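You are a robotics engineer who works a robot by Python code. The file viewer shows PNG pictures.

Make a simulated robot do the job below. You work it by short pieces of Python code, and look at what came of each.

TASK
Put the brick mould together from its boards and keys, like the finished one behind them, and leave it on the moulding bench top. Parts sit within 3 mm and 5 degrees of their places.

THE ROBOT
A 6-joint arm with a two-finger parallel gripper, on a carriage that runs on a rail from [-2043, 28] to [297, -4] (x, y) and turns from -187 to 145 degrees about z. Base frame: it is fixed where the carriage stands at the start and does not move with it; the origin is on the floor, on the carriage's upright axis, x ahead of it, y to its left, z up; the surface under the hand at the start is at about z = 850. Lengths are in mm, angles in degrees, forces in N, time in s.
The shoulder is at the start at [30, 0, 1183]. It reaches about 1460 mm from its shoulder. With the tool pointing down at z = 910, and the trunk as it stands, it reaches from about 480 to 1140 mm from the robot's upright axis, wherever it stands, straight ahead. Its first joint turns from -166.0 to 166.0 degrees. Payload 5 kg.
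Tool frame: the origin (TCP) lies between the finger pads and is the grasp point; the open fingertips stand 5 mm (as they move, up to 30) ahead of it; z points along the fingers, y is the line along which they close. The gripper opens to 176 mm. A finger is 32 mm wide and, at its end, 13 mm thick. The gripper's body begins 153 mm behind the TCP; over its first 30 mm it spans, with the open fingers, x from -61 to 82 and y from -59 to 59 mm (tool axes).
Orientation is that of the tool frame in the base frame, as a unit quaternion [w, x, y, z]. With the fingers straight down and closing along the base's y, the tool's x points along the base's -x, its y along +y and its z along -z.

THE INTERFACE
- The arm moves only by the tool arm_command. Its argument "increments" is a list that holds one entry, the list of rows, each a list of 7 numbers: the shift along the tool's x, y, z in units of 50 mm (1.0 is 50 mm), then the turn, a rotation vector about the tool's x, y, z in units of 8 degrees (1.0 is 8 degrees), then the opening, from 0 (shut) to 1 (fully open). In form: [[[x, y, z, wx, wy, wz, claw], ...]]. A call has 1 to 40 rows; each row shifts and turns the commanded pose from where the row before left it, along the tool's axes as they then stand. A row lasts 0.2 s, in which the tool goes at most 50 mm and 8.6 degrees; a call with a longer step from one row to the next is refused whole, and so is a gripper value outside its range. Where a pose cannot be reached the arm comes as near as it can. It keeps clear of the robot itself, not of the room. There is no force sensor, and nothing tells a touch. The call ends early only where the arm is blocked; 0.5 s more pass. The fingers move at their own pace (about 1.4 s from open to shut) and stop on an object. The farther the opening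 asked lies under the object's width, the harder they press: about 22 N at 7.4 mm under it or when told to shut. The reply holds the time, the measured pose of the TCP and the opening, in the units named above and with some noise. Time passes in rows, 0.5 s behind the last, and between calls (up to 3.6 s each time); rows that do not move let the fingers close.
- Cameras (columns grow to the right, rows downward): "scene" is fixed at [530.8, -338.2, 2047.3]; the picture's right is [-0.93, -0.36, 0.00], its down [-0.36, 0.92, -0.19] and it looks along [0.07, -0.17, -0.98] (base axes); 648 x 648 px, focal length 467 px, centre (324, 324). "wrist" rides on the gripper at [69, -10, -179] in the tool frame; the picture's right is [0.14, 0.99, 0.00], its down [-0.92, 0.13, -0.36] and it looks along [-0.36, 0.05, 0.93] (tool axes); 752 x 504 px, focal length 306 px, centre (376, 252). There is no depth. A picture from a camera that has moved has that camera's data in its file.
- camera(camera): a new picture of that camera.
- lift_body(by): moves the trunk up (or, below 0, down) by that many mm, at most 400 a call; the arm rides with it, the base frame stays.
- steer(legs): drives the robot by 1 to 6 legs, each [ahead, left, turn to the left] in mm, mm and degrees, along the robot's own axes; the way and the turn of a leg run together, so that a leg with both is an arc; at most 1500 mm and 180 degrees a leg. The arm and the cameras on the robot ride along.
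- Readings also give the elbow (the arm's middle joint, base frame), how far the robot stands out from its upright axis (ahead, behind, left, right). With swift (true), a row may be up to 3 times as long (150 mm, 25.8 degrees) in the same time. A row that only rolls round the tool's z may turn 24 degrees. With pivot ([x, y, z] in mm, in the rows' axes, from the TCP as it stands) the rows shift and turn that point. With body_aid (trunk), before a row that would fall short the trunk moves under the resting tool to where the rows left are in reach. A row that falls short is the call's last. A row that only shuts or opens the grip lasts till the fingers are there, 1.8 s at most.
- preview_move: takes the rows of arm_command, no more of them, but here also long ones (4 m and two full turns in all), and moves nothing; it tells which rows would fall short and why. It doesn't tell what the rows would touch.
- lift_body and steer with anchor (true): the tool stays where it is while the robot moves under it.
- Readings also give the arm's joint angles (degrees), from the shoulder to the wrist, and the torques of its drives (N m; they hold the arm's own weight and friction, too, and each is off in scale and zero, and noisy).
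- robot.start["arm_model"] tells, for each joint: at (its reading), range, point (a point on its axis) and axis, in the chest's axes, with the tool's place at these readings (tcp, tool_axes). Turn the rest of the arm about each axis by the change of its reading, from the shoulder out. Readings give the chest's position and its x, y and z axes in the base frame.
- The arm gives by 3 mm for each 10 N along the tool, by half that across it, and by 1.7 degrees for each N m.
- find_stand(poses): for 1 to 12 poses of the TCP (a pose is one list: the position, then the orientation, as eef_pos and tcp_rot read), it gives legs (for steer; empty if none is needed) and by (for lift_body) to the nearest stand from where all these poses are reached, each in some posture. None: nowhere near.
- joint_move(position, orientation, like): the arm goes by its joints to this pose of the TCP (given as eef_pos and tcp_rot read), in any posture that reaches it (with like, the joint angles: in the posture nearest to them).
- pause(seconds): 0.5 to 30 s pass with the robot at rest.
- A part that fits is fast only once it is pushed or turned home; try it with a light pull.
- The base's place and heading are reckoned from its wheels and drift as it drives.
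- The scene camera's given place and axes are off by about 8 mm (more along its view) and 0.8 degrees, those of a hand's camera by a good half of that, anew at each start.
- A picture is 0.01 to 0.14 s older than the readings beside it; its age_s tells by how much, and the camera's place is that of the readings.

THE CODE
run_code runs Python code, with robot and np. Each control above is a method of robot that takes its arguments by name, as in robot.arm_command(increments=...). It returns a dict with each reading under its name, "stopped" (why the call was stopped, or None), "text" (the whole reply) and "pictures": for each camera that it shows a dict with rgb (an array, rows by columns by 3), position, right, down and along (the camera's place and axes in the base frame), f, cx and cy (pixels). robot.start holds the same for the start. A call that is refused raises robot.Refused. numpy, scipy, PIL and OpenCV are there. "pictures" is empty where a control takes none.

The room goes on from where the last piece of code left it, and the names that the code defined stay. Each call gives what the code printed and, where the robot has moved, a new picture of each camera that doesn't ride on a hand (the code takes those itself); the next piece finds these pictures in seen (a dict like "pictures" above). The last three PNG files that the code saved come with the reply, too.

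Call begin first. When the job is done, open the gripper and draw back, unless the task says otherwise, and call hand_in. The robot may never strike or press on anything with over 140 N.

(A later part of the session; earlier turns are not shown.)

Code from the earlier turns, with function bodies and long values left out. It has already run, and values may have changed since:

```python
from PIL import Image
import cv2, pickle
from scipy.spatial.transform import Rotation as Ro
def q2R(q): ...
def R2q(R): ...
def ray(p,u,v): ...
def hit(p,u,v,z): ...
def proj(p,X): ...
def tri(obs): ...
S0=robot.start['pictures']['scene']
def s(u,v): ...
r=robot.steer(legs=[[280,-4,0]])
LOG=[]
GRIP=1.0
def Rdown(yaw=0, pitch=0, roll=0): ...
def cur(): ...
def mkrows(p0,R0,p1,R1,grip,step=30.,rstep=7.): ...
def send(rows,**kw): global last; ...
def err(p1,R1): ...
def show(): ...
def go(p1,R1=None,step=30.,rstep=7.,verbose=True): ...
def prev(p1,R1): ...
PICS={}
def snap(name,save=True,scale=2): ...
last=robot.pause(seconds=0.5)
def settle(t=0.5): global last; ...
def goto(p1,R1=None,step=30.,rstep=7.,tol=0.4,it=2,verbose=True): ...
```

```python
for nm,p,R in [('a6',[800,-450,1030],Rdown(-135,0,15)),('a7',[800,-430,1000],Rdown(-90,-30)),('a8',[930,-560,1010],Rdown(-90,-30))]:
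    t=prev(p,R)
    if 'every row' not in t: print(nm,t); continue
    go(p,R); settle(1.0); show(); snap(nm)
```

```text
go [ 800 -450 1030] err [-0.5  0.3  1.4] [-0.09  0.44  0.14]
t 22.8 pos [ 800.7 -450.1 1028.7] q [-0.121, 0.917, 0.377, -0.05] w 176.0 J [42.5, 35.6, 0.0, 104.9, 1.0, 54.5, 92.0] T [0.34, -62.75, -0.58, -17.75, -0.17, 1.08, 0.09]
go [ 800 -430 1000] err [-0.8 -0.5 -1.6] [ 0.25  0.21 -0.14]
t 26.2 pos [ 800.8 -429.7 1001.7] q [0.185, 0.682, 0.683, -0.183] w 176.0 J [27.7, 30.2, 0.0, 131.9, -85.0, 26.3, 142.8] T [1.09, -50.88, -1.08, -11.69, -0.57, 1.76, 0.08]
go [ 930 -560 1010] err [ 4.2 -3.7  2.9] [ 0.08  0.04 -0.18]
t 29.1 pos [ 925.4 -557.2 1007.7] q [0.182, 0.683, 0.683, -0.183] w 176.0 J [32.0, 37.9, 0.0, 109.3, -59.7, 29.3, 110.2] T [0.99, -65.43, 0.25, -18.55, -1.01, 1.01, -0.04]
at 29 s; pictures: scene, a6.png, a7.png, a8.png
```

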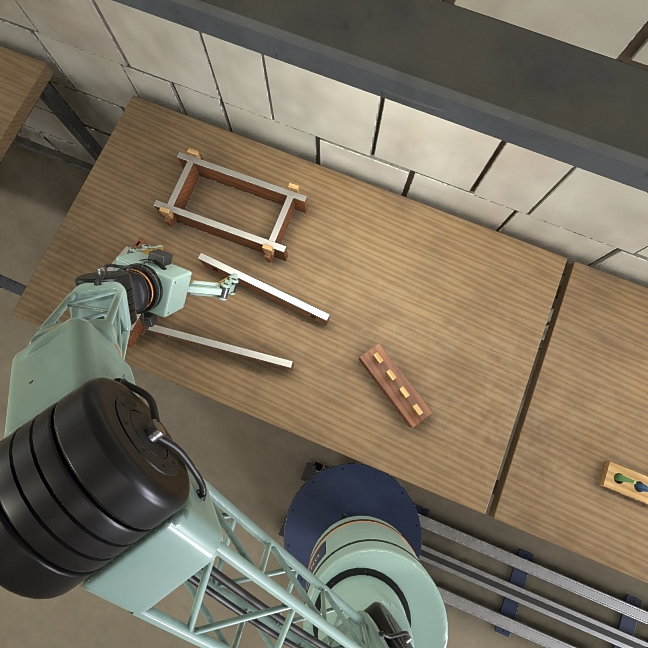

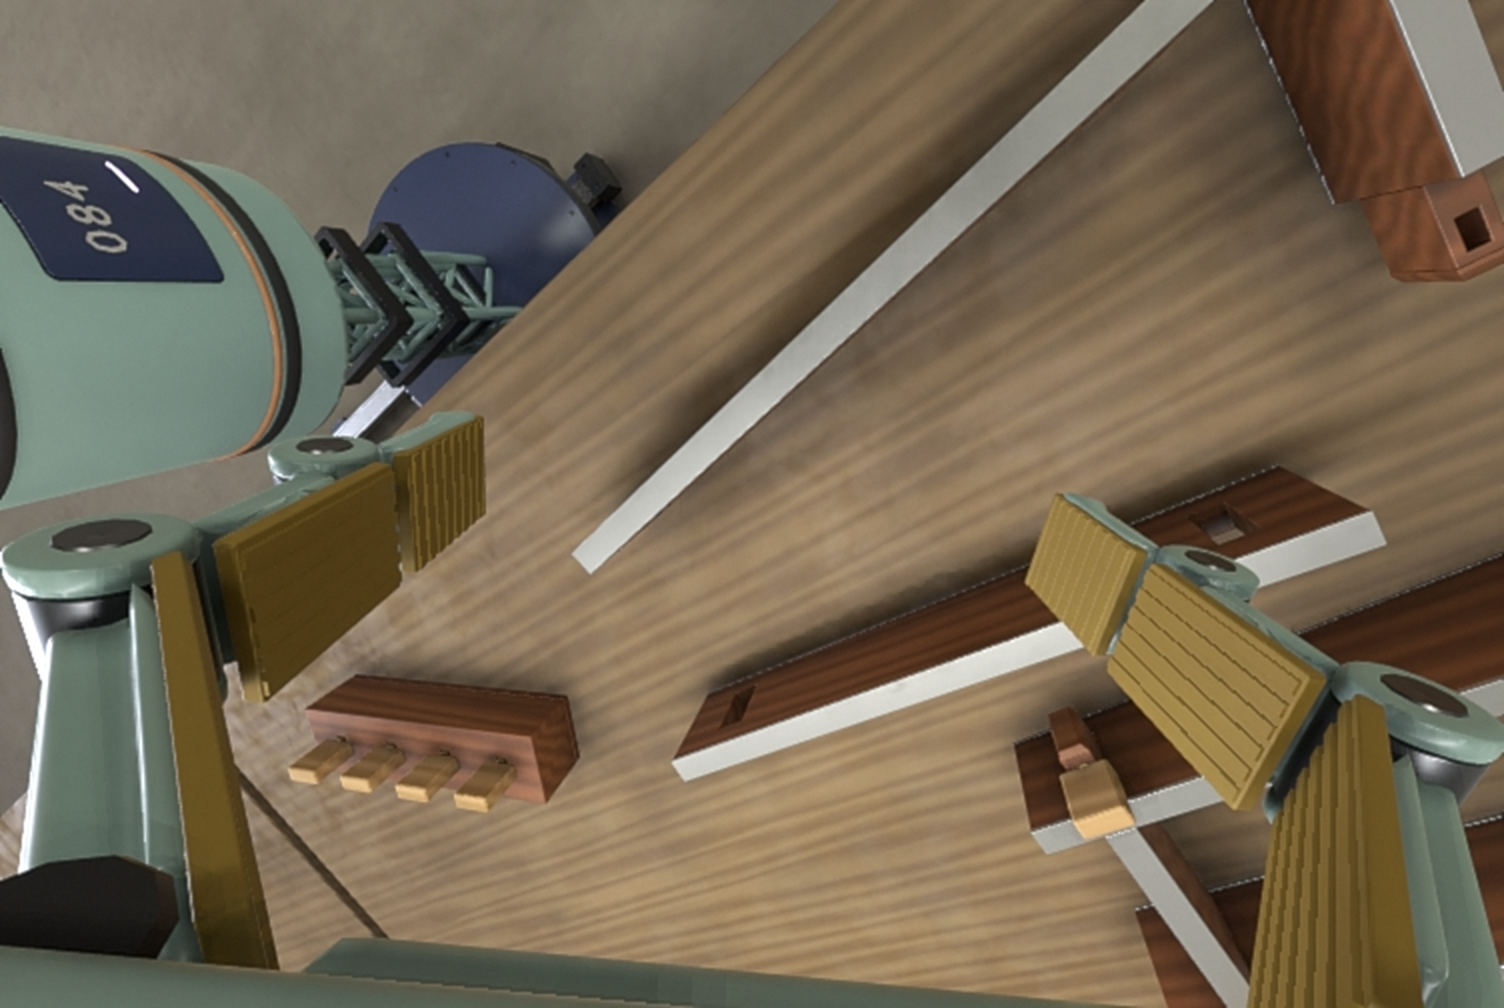

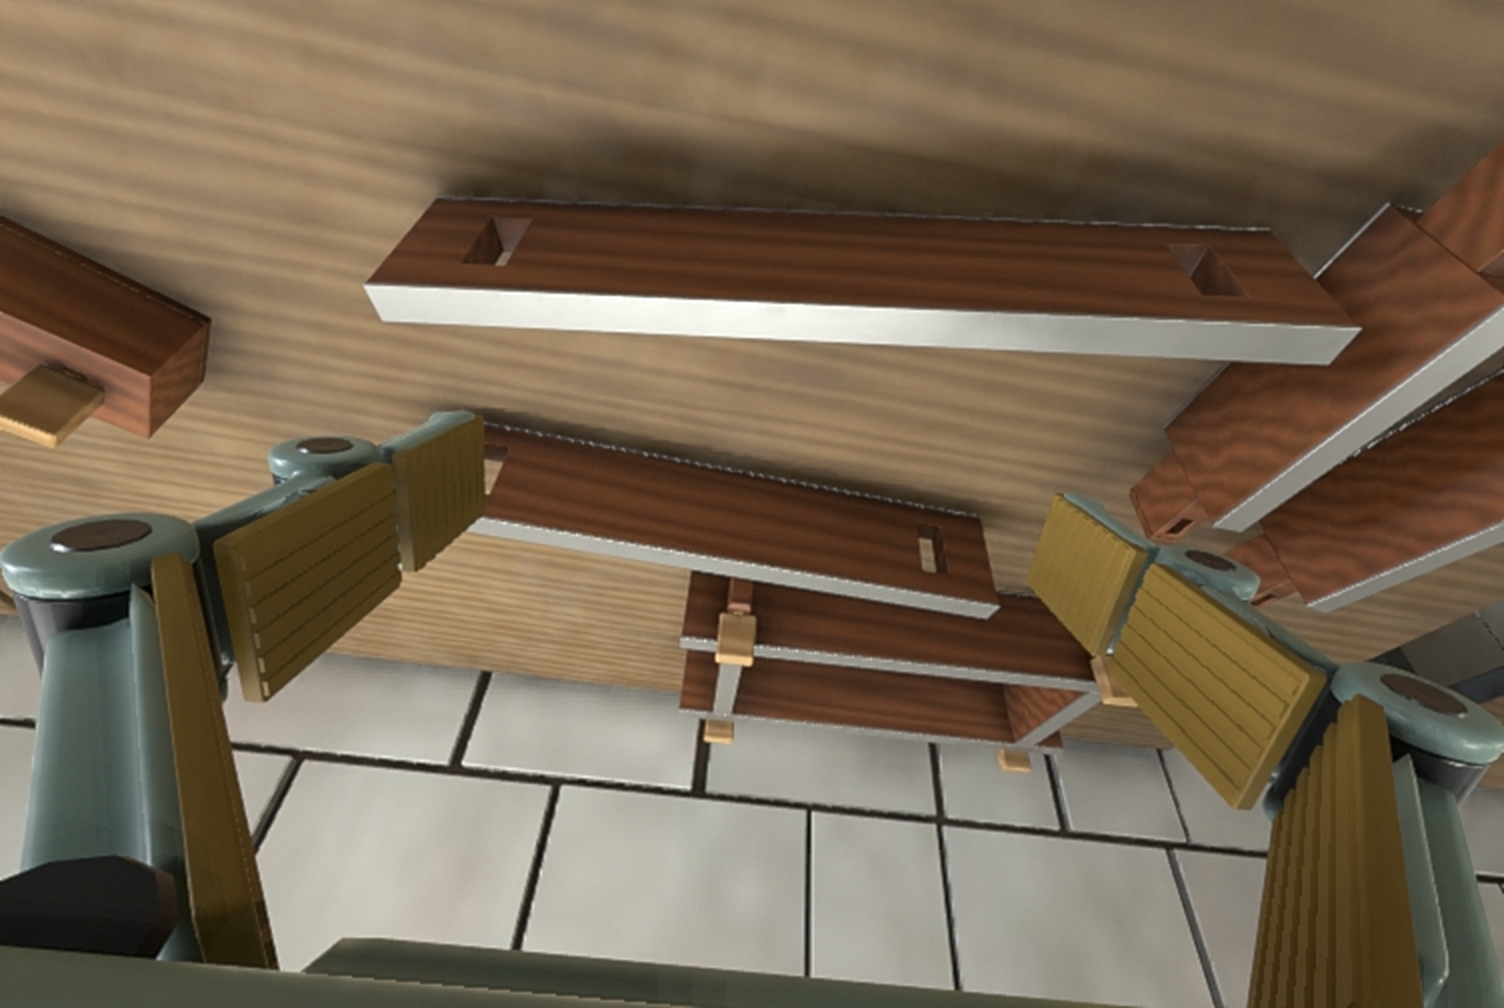

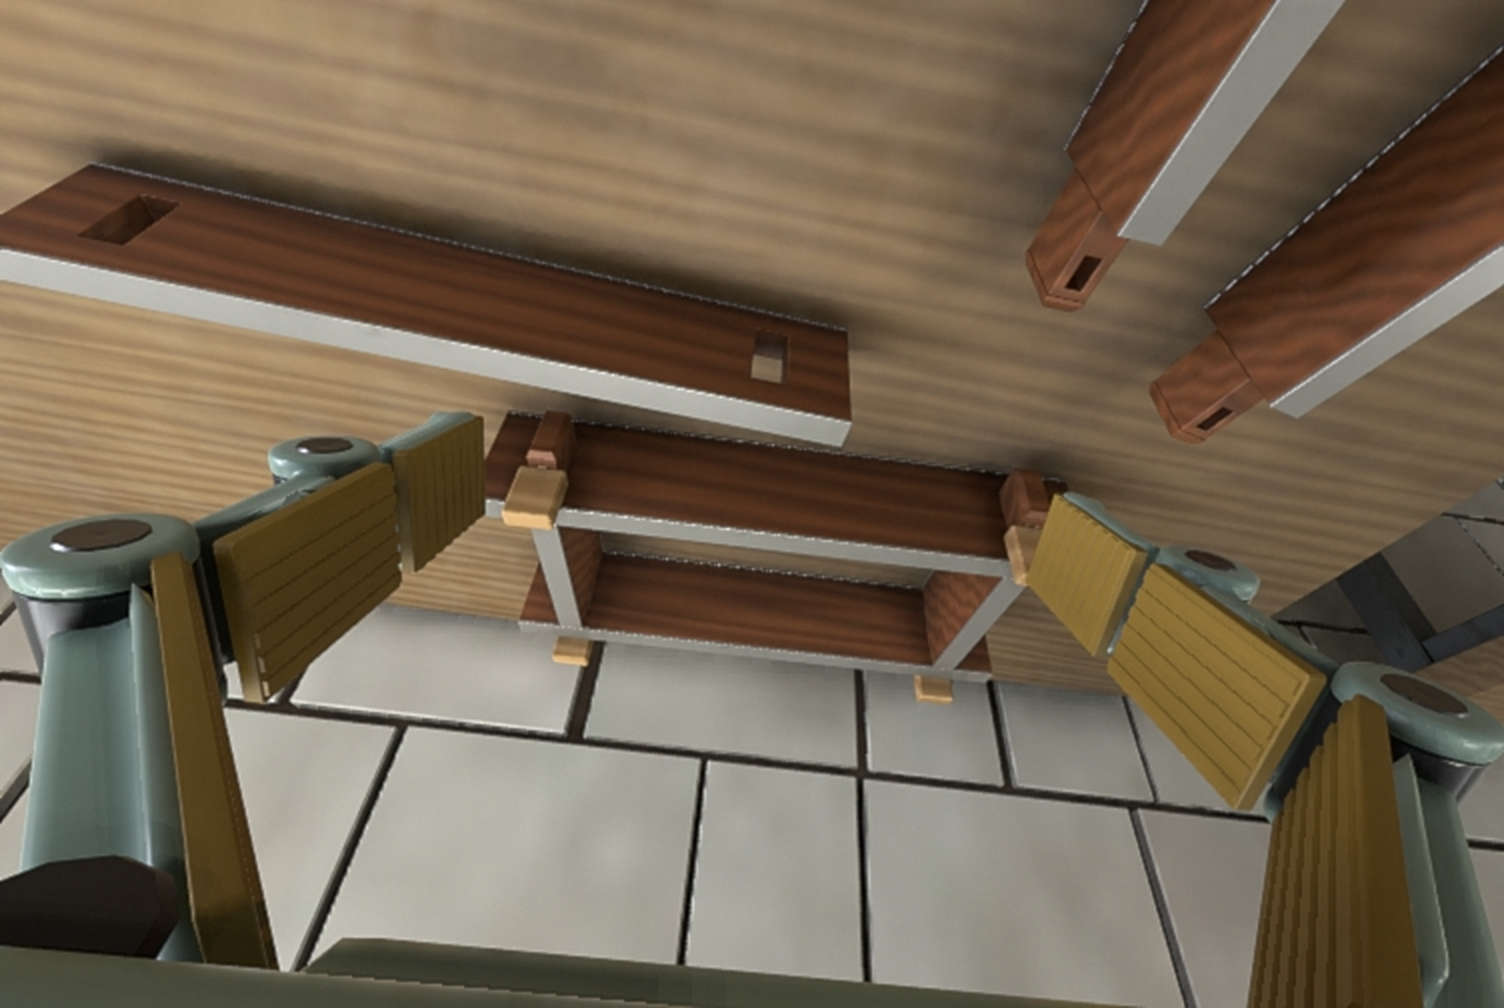

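```python
for nm,p,R in [('a9',[950,-560,1040],Rdown(-90,0)),('a10',[1000,-450,1010],Rdown(0,-15)),('a11',[960,-520,1030],Rdown(45,0)),('a12',[850,-480,1040],Rdown(90,0))]:
    t=prev(p,R)
    if 'every row' not in t: print(nm,t); continue
    go(p,R); settle(1.0); show(); snap(nm)
```

```text
go [ 950 -560 1040] err [-3.   3.6  1. ] [ 0.    0.   -0.24]
t 31.7 pos [ 952.9 -563.2 1039.2] q [0.001, 0.706, 0.709, 0.0] w 176.0 J [40.9, 41.3, 0.0, 88.9, 0.1, 49.8, 48.7] T [0.42, -70.34, 0.5, -20.0, -0.12, 0.66, 0.04]
go [1000 -450 1010] err [-1.6  0.2  0.6] [0.33 0.17 0.16]
t 35.9 pos [1001.7 -450.2 1009.6] q [0.132, 0.001, 0.991, -0.003] w 176.0 J [36.3, 36.9, 0.0, 105.3, 19.8, 26.7, -53.1] T [0.87, -64.19, -0.37, -18.48, 0.12, -0.22, 0.05]
go [ 960 -520 1030] err [ 2.2 -0.9 -1.9] [-0.57 -0.11  0.08]
t 38.9 pos [ 957.8 -519.  1032. ] q [0.001, -0.381, 0.925, 0.005] w 176.0 J [38.5, 40.2, 0.0, 92.5, 0.4, 47.8, -83.8] T [0.08, -69.35, 0.32, -20.33, -0.15, 0.52, -0.03]
go [ 850 -480 1040] err [-2.2  0.9  1.2] [ 0.32  0.16 -0.  ]
t 41.8 pos [ 852.4 -481.1 1038.6] q [-0.002, -0.707, 0.707, -0.003] w 176.0 J [41.2, 32.5, 0.0, 108.1, -0.2, 39.0, -131.2] T [0.95, -60.04, -0.87, -18.22, -0.32, 0.38, -0.04]
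at 42 s; pictures: scene, a10.png, a11.png, a12.png
```

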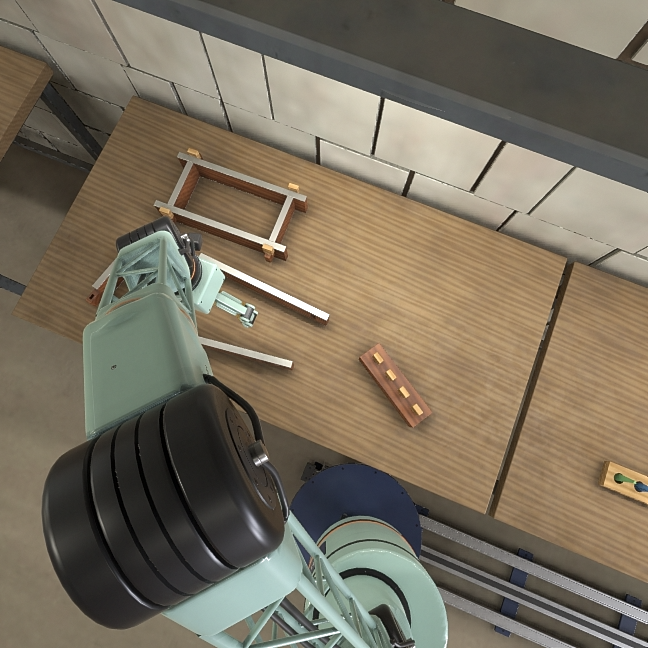

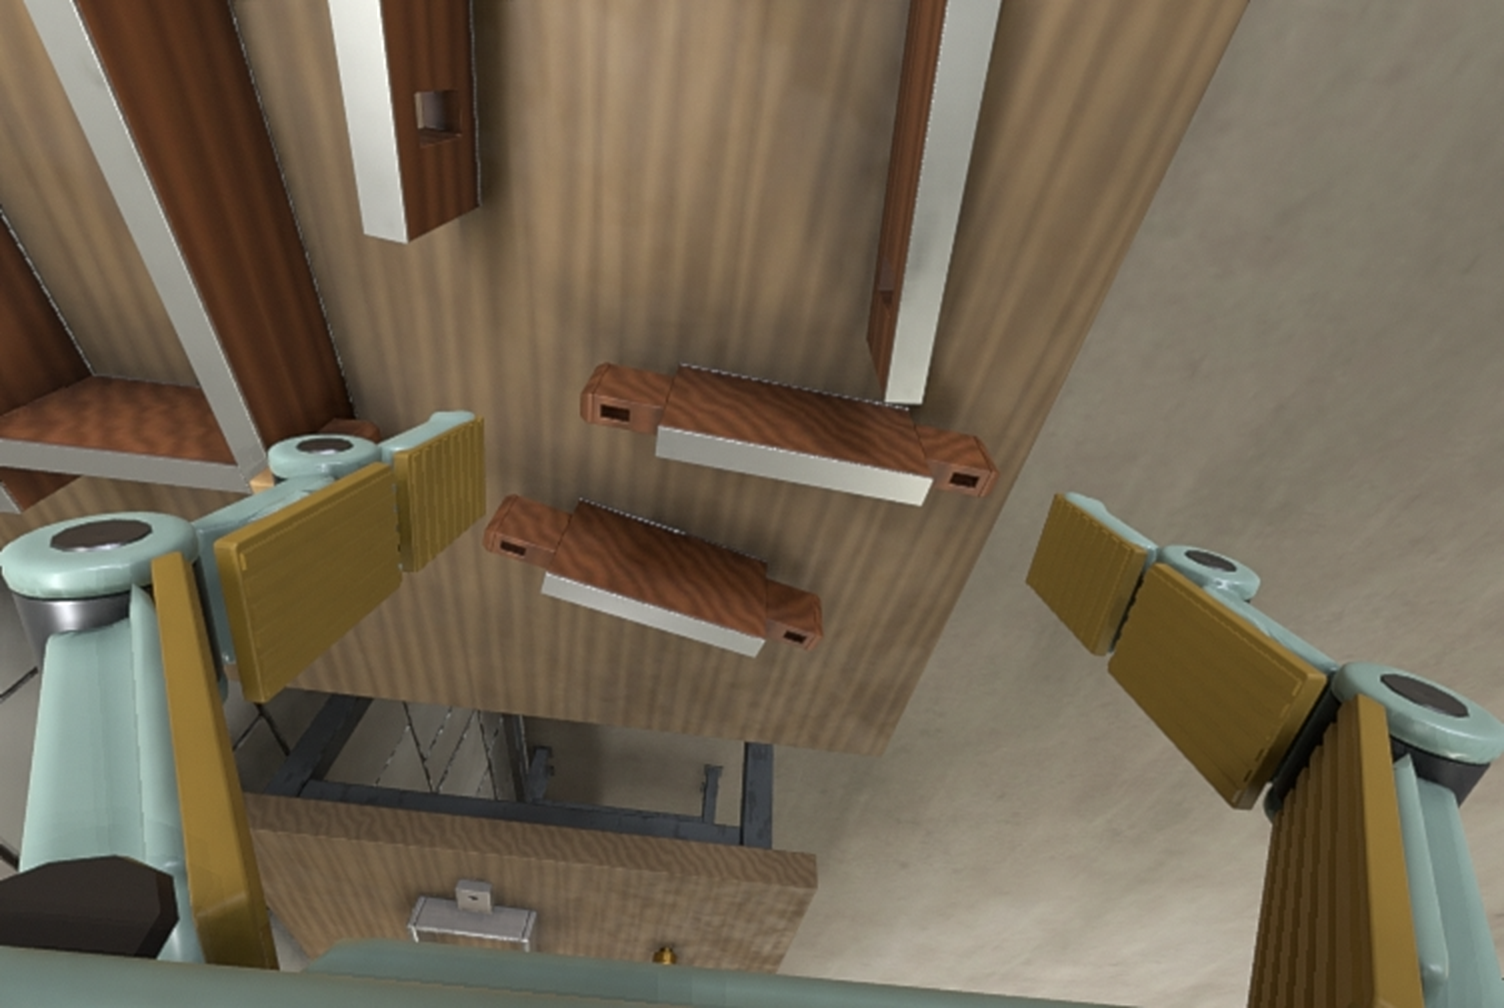

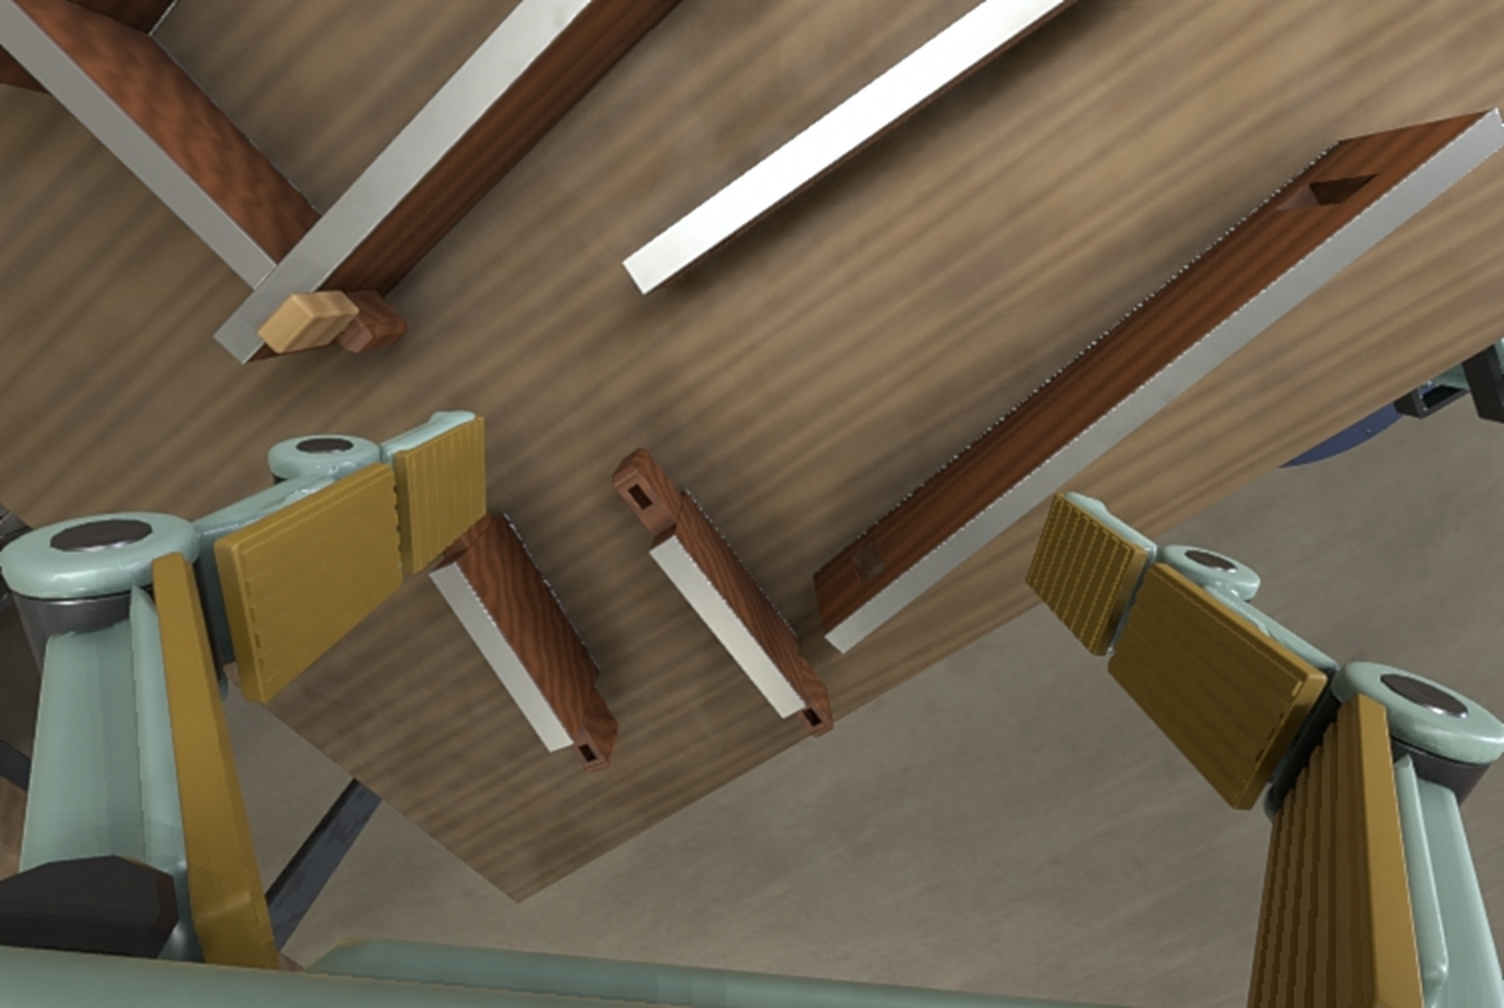

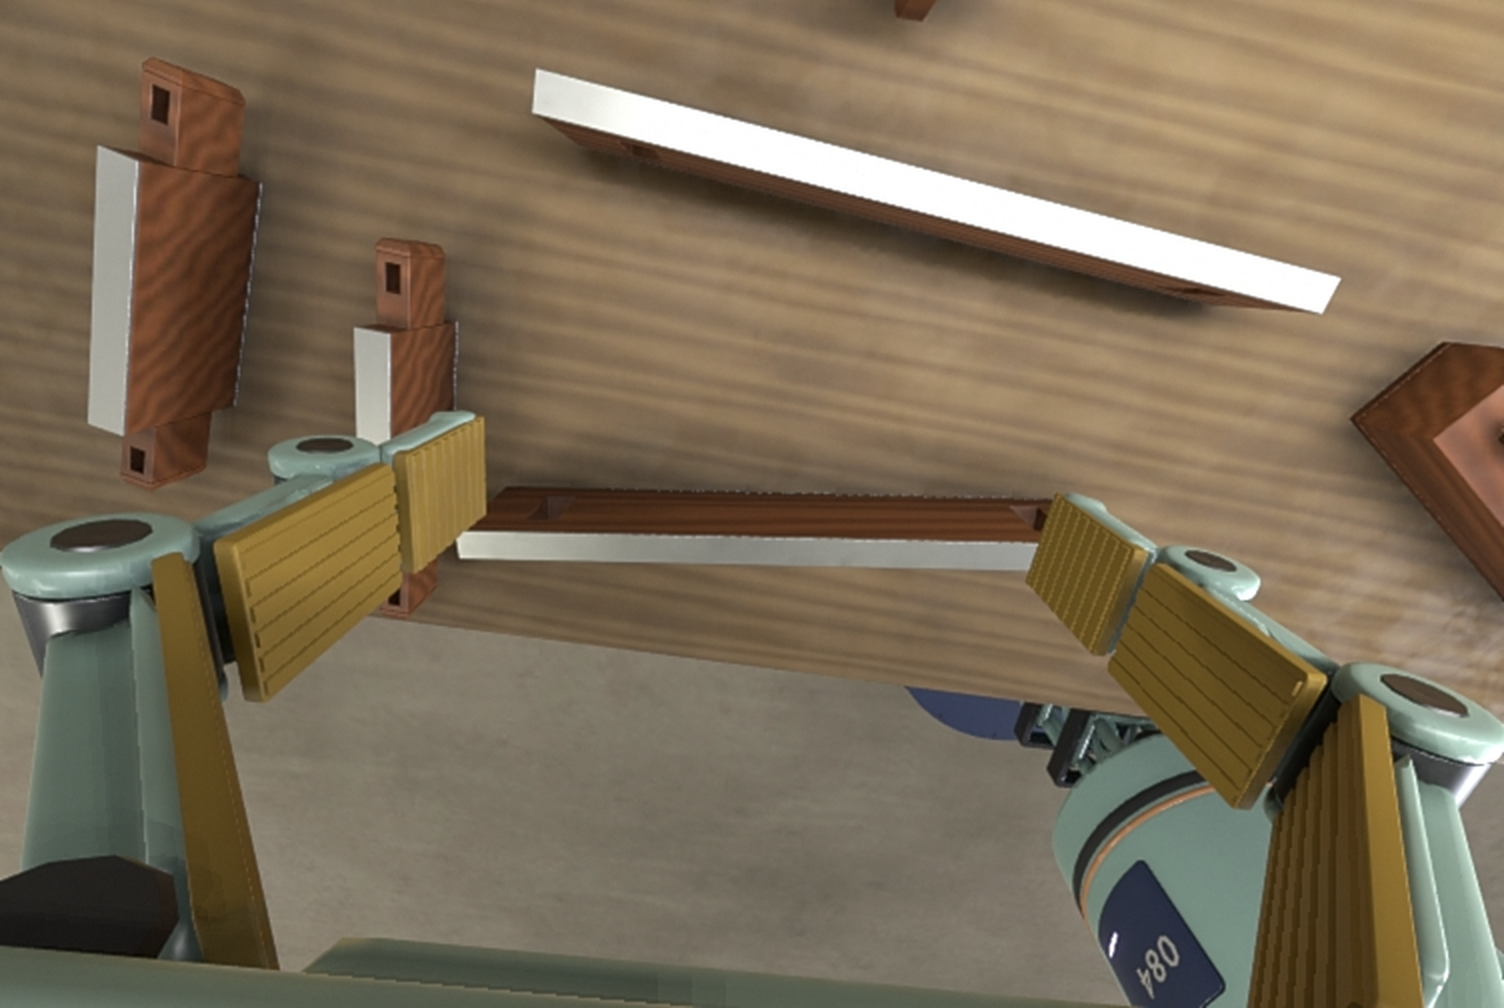

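```python
def H(nm,u,v,z=918): return hit(PICS[nm],u/2,v/2,z)
print('L2',[H('a5',*x) for x in [(580,155),(617,155),(647,797),(623,797)]])
print('L1',[H('a5',*x) for x in [(1033,316),(1066,324),(851,864),(828,862)]])
print('L1',[H('a12',*x) for x in [(536,68),(532,113),(1322,313),(1340,278)]])
print('E1',[H('a3',*x) for x in [(743,233),(780,240),(723,523),(692,517)]])
print('E2',[H('a3',*x) for x in [(998,419),(1026,432),(892,650),(869,641)]])
print('E2',[H('a12',*x) for x in [(98,146),(137,160),(123,434),(88,424)]])
def T2(*obs): return tri([(PICS[n],u/2,v/2) for n,u,v in obs])
print(T2(('a5',1066,324),('a12',536,68),('a3',550,690),('a10',364,235),('a11',623,263),('a8',843,446),('a7',991,618)))
print(T2(('a5',1033,316),('a12',532,113),('a3',555,667),('a10',408,242),('a11',643,294),('a8',851,422),('a7',999,606)))
print('bottom',T2(('a5',984,307),('a3',586,603),('a10',481,205),('a8',848,330),('a7',981,518)))
print('model', [H('a0',*x) for x in [(293,43),(322,45),(389,639),(366,637)]], [H('a8',*x) for x in [(486,500),(486,515),(519,621),(990,672)]])
pickle.dump(PICS,open('pics.pkl','wb'))
```

```text
L2 [array([1002.39, -387.93,  918.  ]), array([1004.61, -403.83,  918.  ]), array([ 639.06, -444.89,  918.  ]), array([ 636.87, -429.38,  918.  ])]
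L1 [array([ 964.88, -602.76,  918.  ]), array([ 963.52, -619.4 ,  918.  ]), array([ 597.76, -588.67,  918.  ]), array([ 597.44, -572.64,  918.  ])]
L1 [array([ 960.18, -614.  ,  918.  ]), array([ 961.67, -597.62,  918.  ]), array([ 593.07, -566.94,  918.  ]), array([ 592.05, -582.65,  918.  ])]
E1 [array([1044.  , -367.25,  918.  ]), array([1059.97, -367.8 ,  918.  ]), array([1051.58, -501.07,  918.  ]), array([1035.79, -499.98,  918.  ])]
E2 [array([1173.51, -430.34,  918.  ]), array([1188.41, -434.61,  918.  ]), array([1152.22, -563.17,  918.  ]), array([1138.59, -559.25,  918.  ])]
E2 [array([1146.81, -559.7 ,  918.  ]), array([1131.31, -556.48,  918.  ]), array([1165.06, -428.72,  918.  ]), array([1181.32, -431.67,  918.  ])]
(array([ 964.93, -610.54,  923.7 ]), [6.249278679150965, 8.484737089981122, 3.618480550214354, 5.828436046756344, 7.2701075972200035, 5.055488395333465, 6.381131830378612])
(array([ 965.94, -595.5 ,  922.38]), [5.5370514059590255, 7.020223090056328, 4.680898904392236, 6.716519433816199, 6.384208723424015, 4.333588356984826, 5.084721121845267])
bottom (array([ 967.91, -595.1 ,  854.89]), [6.135077963449752, 2.1138156333666855, 8.09079438605564, 2.7592937481616238, 2.9892495607035103])
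model [array([ 767.06, -703.87,  918.  ]), array([ 765.9 , -688.92,  918.  ]), array([1133.31, -682.44,  918.  ]), array([1133.86, -699.15,  918.  ])] [array([ 781.63, -697.15,  918.  ]), array([ 778.44, -712.09,  918.  ]), array([ 774.55, -846.81,  918.  ]), array([1141.74, -837.57,  918.  ])]
at 42 s; pictures: none, as the robot has not moved
```

```python
from scipy.ndimage import map_coordinates, gaussian_filter
from scipy.optimize import least_squares
CAL=np.zeros(7)  # dt(3, cam frame), rotvec deg(3), df
def camof(p,cal=None,extra=None):
    cal=CAL if cal is None else cal
    M=np.stack([p['right'],p['down'],p['along']],1).astype(float)
    U,_,Vt=np.linalg.svd(M); M=U@Vt
    pos=np.array(p['position'],float)+M@cal[:3]
    M=M@Ro.from_rotvec(np.radians(cal[3:6])).as_matrix()
    if extra is not None:
        pos=pos+extra[:3]; M=Ro.from_rotvec(np.radians(extra[3:6])).as_matrix()@M
    return dict(position=pos,right=M[:,0],down=M[:,1],along=M[:,2],f=p['f']+cal[6],cx=p['cx'],cy=p['cy'],rgb=p['rgb'])
MASK=np.ones((504,752),np.uint8)
for poly in [[(0,520),(60,505),(190,510),(265,470),(265,432),(380,428),(435,403),(492,408),(492,520),(410,585),(270,710),(240,710),(285,960),(335,930),(1245,1000),(1255,820),(1230,815),(1100,665),(1018,585),(1055,484),(1095,490),(1160,535),(1230,540),(1270,575),(1265,610),(1340,655),(1430,660),(1504,700),(1504,1008),(0,1008)]]:
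    cv2.fillPoly(MASK,[(np.array(poly)/2).astype(np.int32)],0)
def Tz(x,y,yaw,z=0):
    c,s_=np.cos(np.radians(yaw)),np.sin(np.radians(yaw))
    return np.array([[c,-s_,0],[s_,c,0],[0,0,1.]]),np.array([x,y,z],float)
def rect_pts(L,T,z,sp=6.,m=2.5):
    # points on the top rectangle's edges, with tangent and outward normal
    P=[];Tn=[];N=[]
    for sy in(-1,1):
        for x in np.linspace(-1,1,int(L/sp)):
            P.append([x*(L/2-m),sy*T/2,z]);Tn.append([1,0,0]);N.append([0,sy,0])
    for sx in(-1,1):
        for y in np.linspace(-1,1,6):
            P.append([sx*L/2,y*(T/2-m),z]);Tn.append([0,1,0]);N.append([sx,0,0])
    return np.array(P,float),np.array(Tn,float),np.array(N,float)
def rect_unit(nl,ns=6):
    U=[];Tn=[];N=[]
    for sy in(-1,1):
        for x in np.linspace(-0.97,0.97,nl): U.append([x,sy]);Tn.append([1,0,0]);N.append([0,sy,0])
    for sx in(-1,1):
        for y in np.linspace(-0.65,0.65,ns): U.append([sx,y]);Tn.append([0,1,0]);N.append([sx,0,0])
    return np.array(U,float),np.array(Tn,float),np.array(N,float)
def lin(a): return (a/255.)**2.2
def measure(c,X,Tn,N,rng=4,mask=None,thr=18,chan=None):
    # returns ok, image point, image normal (outward); bright in blue inside
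    img=c['rgb'][:,:,2].astype(float) if chan is None else chan
    depth=(X-c['position'])@c['along']
    u=proj(c,X); t=proj(c,X+Tn*0.5)-u; t/=np.linalg.norm(t,axis=1)[:,None]
    n=np.stack([-t[:,1],t[:,0]],1); sg=np.sign(((proj(c,X+N*0.5)-u)*n).sum(1)); n*=sg[:,None]
    h,w=img.shape
    ok=(depth>30)&(u[:,0]>4)&(u[:,0]<w-4)&(u[:,1]>4)&(u[:,1]<h-4)
    if mask is not None:
        ui=np.clip(u.astype(int),0,[w-1,h-1]); ok&=mask[ui[:,1],ui[:,0]]>0
    ss=np.arange(-rng-2,rng+2.01,0.25)
    prof=0
    for k in(-1,0,1):
        pts=u[:,None,:]+ss[None,:,None]*n[:,None,:]+k*t[:,None,:]*0.8
        prof=prof+map_coordinates(img,[pts[...,1]-0.5,pts[...,0]-0.5],order=1,mode='nearest')/3
    g=np.zeros_like(prof); g[:,3:-3]=prof[:,:-6]-prof[:,6:]
    g[:,:8]=0; g[:,-8:]=0
    i=g.argmax(1); off=np.zeros(len(X))
    for j in range(len(X)):
        a=max(i[j]-4,0); b=i[j]+5
        wv=np.clip(g[j,a:b]-0.5*g[j,i[j]],0,None)
        off[j]=(wv*ss[a:b]).sum()/max(wv.sum(),1e-9)
    ok&=(g.max(1)>thr)&(i>8)&(i<len(ss)-9)
    return ok,u+off[:,None]*n,n
names=['L1','L2','E1','E2','M1','M2']
x0=dict(L1=[779,-590,-4.8],L2=[821,-413,6.4],E1=[1046,-432,86.3],E2=[1160,-494,75],M1=[950,-695,1.0],M2=[950,-843,1.0])
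dims0=dict(Ll=366,Le=132,T=16,zt=920)
UL=rect_unit(40);UE=rect_unit(16)
def objpts(nm,pose,d):
    U,Tn,N=UE if nm[0]=='E' else UL
    L=d['Le'] if nm[0]=='E' else d['Ll']
    R,t=Tz(*pose,d['zt'])
    X=np.c_[U[:,0]*L/2,U[:,1]*d['T']/2,np.zeros(len(U))]
    return X@R.T+t,Tn@R.T,N@R.T
# stage 1: clicked corners
clk={('L1',1,-1):[('a5',1066,324),('a12',536,68),('a3',550,690),('a10',364,235),('a11',623,263),('a8',843,446),('a7',991,618),('a4',866,631),('a6',1387,544),('a1',502,383)],
('L1',1,1):[('a5',1033,316),('a12',532,113),('a3',555,667),('a10',408,242),('a11',643,294),('a8',851,422),('a7',999,606),('a4',852,613),('a6',1373,511),('a1',534,388)],
('L1',-1,-1):[('a5',851,864),('a12',1340,278),('a4',431,899),('a6',685,780)],
('L1',-1,1):[('a5',828,862),('a12',1322,313),('a4',415,887),('a6',672,762)],
('L2',1,1):[('a5',580,155),('a3',651,262),('a4',623,264),('a7',1362,328),('a10',923,404),('a11',842,653),('a1',932,510),('a12',459,558)],
('L2',1,-1):[('a5',617,155),('a3',652,302),('a4',648,288),('a7',1329,365),('a10',886,403),('a11',825,636),('a1',902,510)],
('L2',-1,1):[('a5',623,797),('a4',264,738),('a6',572,553),('a7',363,283)],
('L2',-1,-1):[('a5',647,797),('a4',288,753),('a6',590,574),('a7',383,321)],
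('E1',1,1):[('a3',743,233),('a4',656,169),('a10',933,479),('a1',943,574)],
('E1',-1,-1):[('a3',723,523),('a4',856,387),('a10',656,456),('a1',711,558),('a5',864,76),('a11',650,551)],
('E2',1,-1):[('a3',1026,432),('a4',1017,43),('a10',756,657),('a1',790,758),('a12',88,424),('a11',551,752)],
('E2',-1,-1):[('a3',892,650),('a4',1102,339),('a10',542,591),('a1',593,693),('a12',98,146),('a11',429,573)]}
dk=['Ll','Le','T','zt']
def unpack(v):
    cal=np.r_[v[:6],0]; d=dict(zip(dk,v[6:10])); po={n:v[10+3*i:13+3*i] for i,n in enumerate(names)}
    return cal,d,po
v0=np.r_[np.zeros(6),[dims0[k] for k in dk],np.concatenate([x0[n] for n in names])]
def res1(v):
    cal,d,po=unpack(v);out=[]
    for (n,sx,sy),obs in clk.items():
        R,t=Tz(*po[n],d['zt']);X=R@[sx*(d['Le'] if n[0]=='E' else d['Ll'])/2,sy*d['T']/2,0]+t
        for pn,u,vv in obs: out+=list(proj(camof(PICS[pn],cal),X)-[u/2,vv/2])
    return np.r_[out,(v-v0)*1e-3]
so=least_squares(res1,v0,loss='soft_l1'); print(unpack(so.x)); print(np.std(so.fun), np.abs(so.fun).max())
v1=so.x
```

```text
(array([-5.8 , -1.09,  1.14, -0.19,  0.04,  0.03,  0.  ]), {'Ll': np.float64(359.7780960554255), 'Le': np.float64(129.24055695167777), 'T': np.float64(15.56963890118709), 'zt': np.float64(924.5371936589208)}, {'L1': array([ 784.42, -587.61,   -4.8 ]), 'L2': array([ 823.27, -412.55,    6.46]), 'E1': array([1041.47, -433.07,   86.03]), 'E2': array([1153.74, -493.88,   74.75]), 'M1': array([ 950., -695.,    1.]), 'M2': array([ 950., -843.,    1.])})
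0.6731735908914688 2.8448431302932136
at 42 s; pictures: none, as the robot has not moved
```

```python
views=[f'a{i}' for i in range(13)]
v=v1.copy()
cal,d,po=unpack(v)
c=camof(PICS['a0'],cal)
print([hit(c,u/2,w/2,d['zt']) for u,w in [(293,43),(322,45),(389,639),(366,637)]])
c=camof(PICS['a8'],cal)
print([hit(c,u/2,w/2,d['zt']) for u,w in [(486,500),(486,515),(519,621),(990,672)]])
def draw(c,segs,name,scale=2,crop=None,pts=None):
    im=np.array(Image.fromarray(c['rgb']).resize((c['rgb'].shape[1]*scale,c['rgb'].shape[0]*scale),Image.LANCZOS))
    for sg in segs:
        A,B=sg[0],sg[1]; col=sg[2] if len(sg)>2 else (0,255,0)
        if min((np.array([A,B])-c['position'])@c['along'])<20: continue
        a,b=proj(c,np.array([A,B]))*scale-0.5
        if max(np.abs(a).max(),np.abs(b).max())>2e4: continue
        cv2.line(im,tuple(int(x) for x in np.round(a*16)),tuple(int(x) for x in np.round(b*16)),col,1,cv2.LINE_AA,4)
    if pts is not None:
        for q in pts: cv2.circle(im,tuple(int(x) for x in np.round((q*scale-0.5)*16)),20,(255,0,0),-1,cv2.LINE_AA,4)
    if crop is not None: im=im[crop[1]*scale:crop[3]*scale,crop[0]*scale:crop[2]*scale]
    if name: Image.fromarray(im).save(name+'.png')
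    return im
```

```text
[array([ 770.08, -703.59,  924.54]), array([ 768.95, -688.99,  924.54]), array([1129.07, -683.46,  924.54]), array([1129.59, -699.84,  924.54])]
[array([ 780.56, -689.27,  924.54]), array([ 777.44, -703.79,  924.54]), array([ 773.45, -834.97,  924.54]), array([1129.82, -826.69,  924.54])]
at 42 s; pictures: none, as the robot has not moved
```

```python
use=['L1','L2','E1','E2']
def collect(v,ex,rng):
    cal,d,po=unpack(v); D=[]
    for k,pn in enumerate(views):
        c=camof(PICS[pn],cal,ex[k])
        for n in use:
            X,Tn,N=objpts(n,po[n],d)
            ok,q,nn=measure(c,X,Tn,N,rng,MASK)
            if ok.sum()>3: D.append((k,n,ok,q[ok],nn[ok]))
    return D
def resid(w,D,sp=0.3,sr=0.05,fixf=True):
    v=w[:len(v0)]; ex=w[len(v0):-1].reshape(-1,6); cal,d,po=unpack(v); cal[6]=w[-1]
    cs=[camof(PICS[pn],cal,ex[k]) for k,pn in enumerate(views)]
    Xs={n:objpts(n,po[n],d)[0] for n in use}
    out=[((proj(cs[k],Xs[n][ok])-q)*nn).sum(1)/0.3 for k,n,ok,q,nn in D]
    return np.concatenate(out+[(ex[:,:3]/sp).ravel()*2,(ex[:,3:]/sr).ravel()*2,(v-v0)*1e-3,[w[-1]*(100 if fixf else 0.01)]])
w=np.r_[v1,np.zeros(6*len(views)),0]
for rng in (4,2.5):
    D=collect(w[:len(v0)],w[len(v0):-1].reshape(-1,6),rng)
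    so=least_squares(resid,w,args=(D,),loss='soft_l1',max_nfev=20); w=so.x
    npt=sum(x[2].sum() for x in D)
    print(unpack(w[:len(v0)]),w[-1],npt,np.median(np.abs(so.fun[:npt]))*0.3)
print(w[len(v0):-1].reshape(-1,6))
so2=least_squares(resid,w,args=(D,0.3,0.05,False),loss='soft_l1',max_nfev=20)
print(unpack(so2.x[:len(v0)]),so2.x[-1],so.cost,so2.cost); print(so2.x[len(v0):-1].reshape(-1,6))
```

```text
(array([-5.31, -0.87,  2.07, -0.06, -0.03,  0.04,  0.  ]), {'Ll': np.float64(360.52400675374554), 'Le': np.float64(129.81764152933073), 'T': np.float64(16.30009509943525), 'zt': np.float64(923.5013777773742)}, {'L1': array([ 783.94, -587.92,   -4.83]), 'L2': array([ 822.6 , -413.05,    6.56]), 'E1': array([1041.26, -432.96,   86.2 ]), 'E2': array([1153.57, -493.99,   74.94]), 'M1': array([ 950., -695.,    1.]), 'M2': array([ 950., -843.,    1.])}) 0.00029930315416076917 2515 0.10410335209463063
(array([-5.31, -0.88,  2.02, -0.06, -0.03,  0.  ,  0.  ]), {'Ll': np.float64(360.7973087376545), 'Le': np.float64(129.89267763798438), 'T': np.float64(16.312174296991557), 'zt': np.float64(923.3508926068985)}, {'L1': array([ 783.87, -588.09,   -4.78]), 'L2': array([ 822.45, -413.07,    6.59]), 'E1': array([1041.28, -432.86,   86.24]), 'E2': array([1153.71, -493.85,   74.99]), 'M1': array([ 950., -695.,    1.]), 'M2': array([ 950., -843.,    1.])}) 0.00040049169898703313 2517 0.10478941771484615
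[[ 0.45 -0.21 -0.3  -0.02 -0.02 -0.  ]
 [-0.11  0.23 -0.18  0.01  0.06 -0.  ]
 [ 0.17  1.08  0.02  0.06 -0.06 -0.04]
 [-1.09  0.53  0.15  0.03  0.05  0.06]
 [ 0.58 -0.18  0.42 -0.09  0.01  0.  ]
 [ 0.09 -0.11  0.67 -0.01  0.    0.08]
 [-0.09 -1.07  0.38 -0.06  0.04 -0.  ]
 [-0.13  0.08 -0.66  0.08  0.16 -0.07]
 [ 0.01 -0.28 -0.52  0.01 -0.   -0.07]
 [-0.78  0.05 -0.13 -0.   -0.   -0.08]
 [ 0.04 -0.34  0.29 -0.05  0.02 -0.01]
 [-0.06  0.36 -0.12  0.01  0.03  0.07]
 [ 0.11  0.08  0.05  0.03  0.04  0.05]]
(array([-5.28, -1.14,  1.7 , -0.09, -0.03,  0.02,  0.  ]), {'Ll': np.float64(360.6725923657895), 'Le': np.float64(129.85809212712914), 'T': np.float64(16.307989504564723), 'zt': np.float64(923.1123686414684)}, {'L1': array([ 783.9 , -588.04,   -4.8 ]), 'L2': array([ 822.52, -413.07,    6.58]), 'E1': array([1041.27, -432.9 ,   86.23]), 'E2': array([1153.66, -493.9 ,   74.97]), 'M1': array([ 950., -695.,    1.]), 'M2': array([ 950., -843.,    1.])}) 0.6526514100523705 463.24048385270464 461.92081474233964
[[ 0.35 -0.21 -0.17 -0.03 -0.02 -0.  ]
 [-0.13  0.22 -0.14  0.01  0.06 -0.  ]
 [ 0.2   1.01  0.01  0.07 -0.06 -0.04]
 [-1.1   0.46  0.13  0.03  0.06  0.06]
 [ 0.58 -0.17  0.42 -0.1   0.02 -0.  ]
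 [ 0.08 -0.1   0.7  -0.01  0.    0.08]
 [-0.08 -1.05  0.29 -0.08  0.03 -0.  ]
 [-0.12  0.07 -0.72  0.09  0.16 -0.06]
 [ 0.02 -0.28 -0.63  0.01 -0.   -0.06]
 [-0.79  0.04 -0.13 -0.   -0.   -0.08]
 [ 0.03 -0.35  0.25 -0.05  0.02 -0.01]
 [-0.06  0.37 -0.11  0.01  0.03  0.07]
 [ 0.13  0.09  0.04  0.03  0.04  0.05]]
at 42 s; pictures: none, as the robot has not moved
```

```python
CAL,DIM,PO=unpack(w[:len(v0)]); CAL=CAL.copy()
EX={pn:e for pn,e in zip(views,w[len(v0):-1].reshape(-1,6))}
def C(pn): return camof(PICS[pn],None,EX.get(pn))
def rectify(c,O,ax,ay,xr,yr,k=10,grid=5,gain=1.0):
    xs=np.arange(xr[0],xr[1],1/k)+0.5/k; ys=np.arange(yr[1],yr[0],-1/k)-0.5/k
    X=np.asarray(O,float)+xs[None,:,None]*np.asarray(ax,float)+ys[:,None,None]*np.asarray(ay,float)
    u=proj(c,X)-0.5
    im=cv2.remap(c['rgb'],u[...,0].astype(np.float32),u[...,1].astype(np.float32),cv2.INTER_CUBIC)
    im=np.clip(im.astype(float)*gain,0,255).astype(np.uint8)
    if grid:
        for x in np.arange(np.ceil(xr[0]/grid)*grid,xr[1],grid):
            for y in np.arange(np.ceil(yr[0]/grid)*grid,yr[1],grid):
                cv2.circle(im,(int((x-xr[0])*k),int((yr[1]-y)*k)),1,(0,255,255),-1)
            if x%(2*grid)==0: cv2.putText(im,str(int(x)),(int((x-xr[0])*k)-12,12),0,0.4,(255,255,0),1)
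        for y in np.arange(np.ceil(yr[0]/grid)*grid,yr[1],grid):
            if y%(2*grid)==0: cv2.putText(im,str(int(y)),(2,int((yr[1]-y)*k)+4),0,0.4,(255,255,0),1)
    return im
def face(pn,n,sy,xr,yr=(845,930),k=8,gain=1.8,off=8):
    R,t=Tz(*PO[n]); return rectify(C(pn),t+R[:,1]*sy*off,R[:,0],[0,0,1],xr,yr,k,gain=gain)
def sv(name,ims,axis=1):
    if axis==1:
        h=max(i.shape[0] for i in ims); ims=[np.pad(i,((0,h-i.shape[0]),(0,4),(0,0))) for i in ims]
    else:
        h=max(i.shape[1] for i in ims); ims=[np.pad(i,((0,4),(0,h-i.shape[1]),(0,0))) for i in ims]
    im=np.concatenate(ims,axis)
    if name: Image.fromarray(im).save(name+'.png')
    return im
sv('f1',[sv(None,[face('a7','L2',1,(-190,-110)),face('a7','L2',1,(110,190))]),sv(None,[face('a8','L1',1,(-190,-110)),face('a8','L1',1,(110,190))])],0)
sv('f2',[sv(None,[face('a12','E2',1,(-120,-50)),face('a12','E2',1,(50,120))]),sv(None,[face('a10','E1',1,(-120,-50)),face('a10','E1',1,(50,120))])],0)
```

```text
at 42 s; pictures: f1.png, f2.png
```

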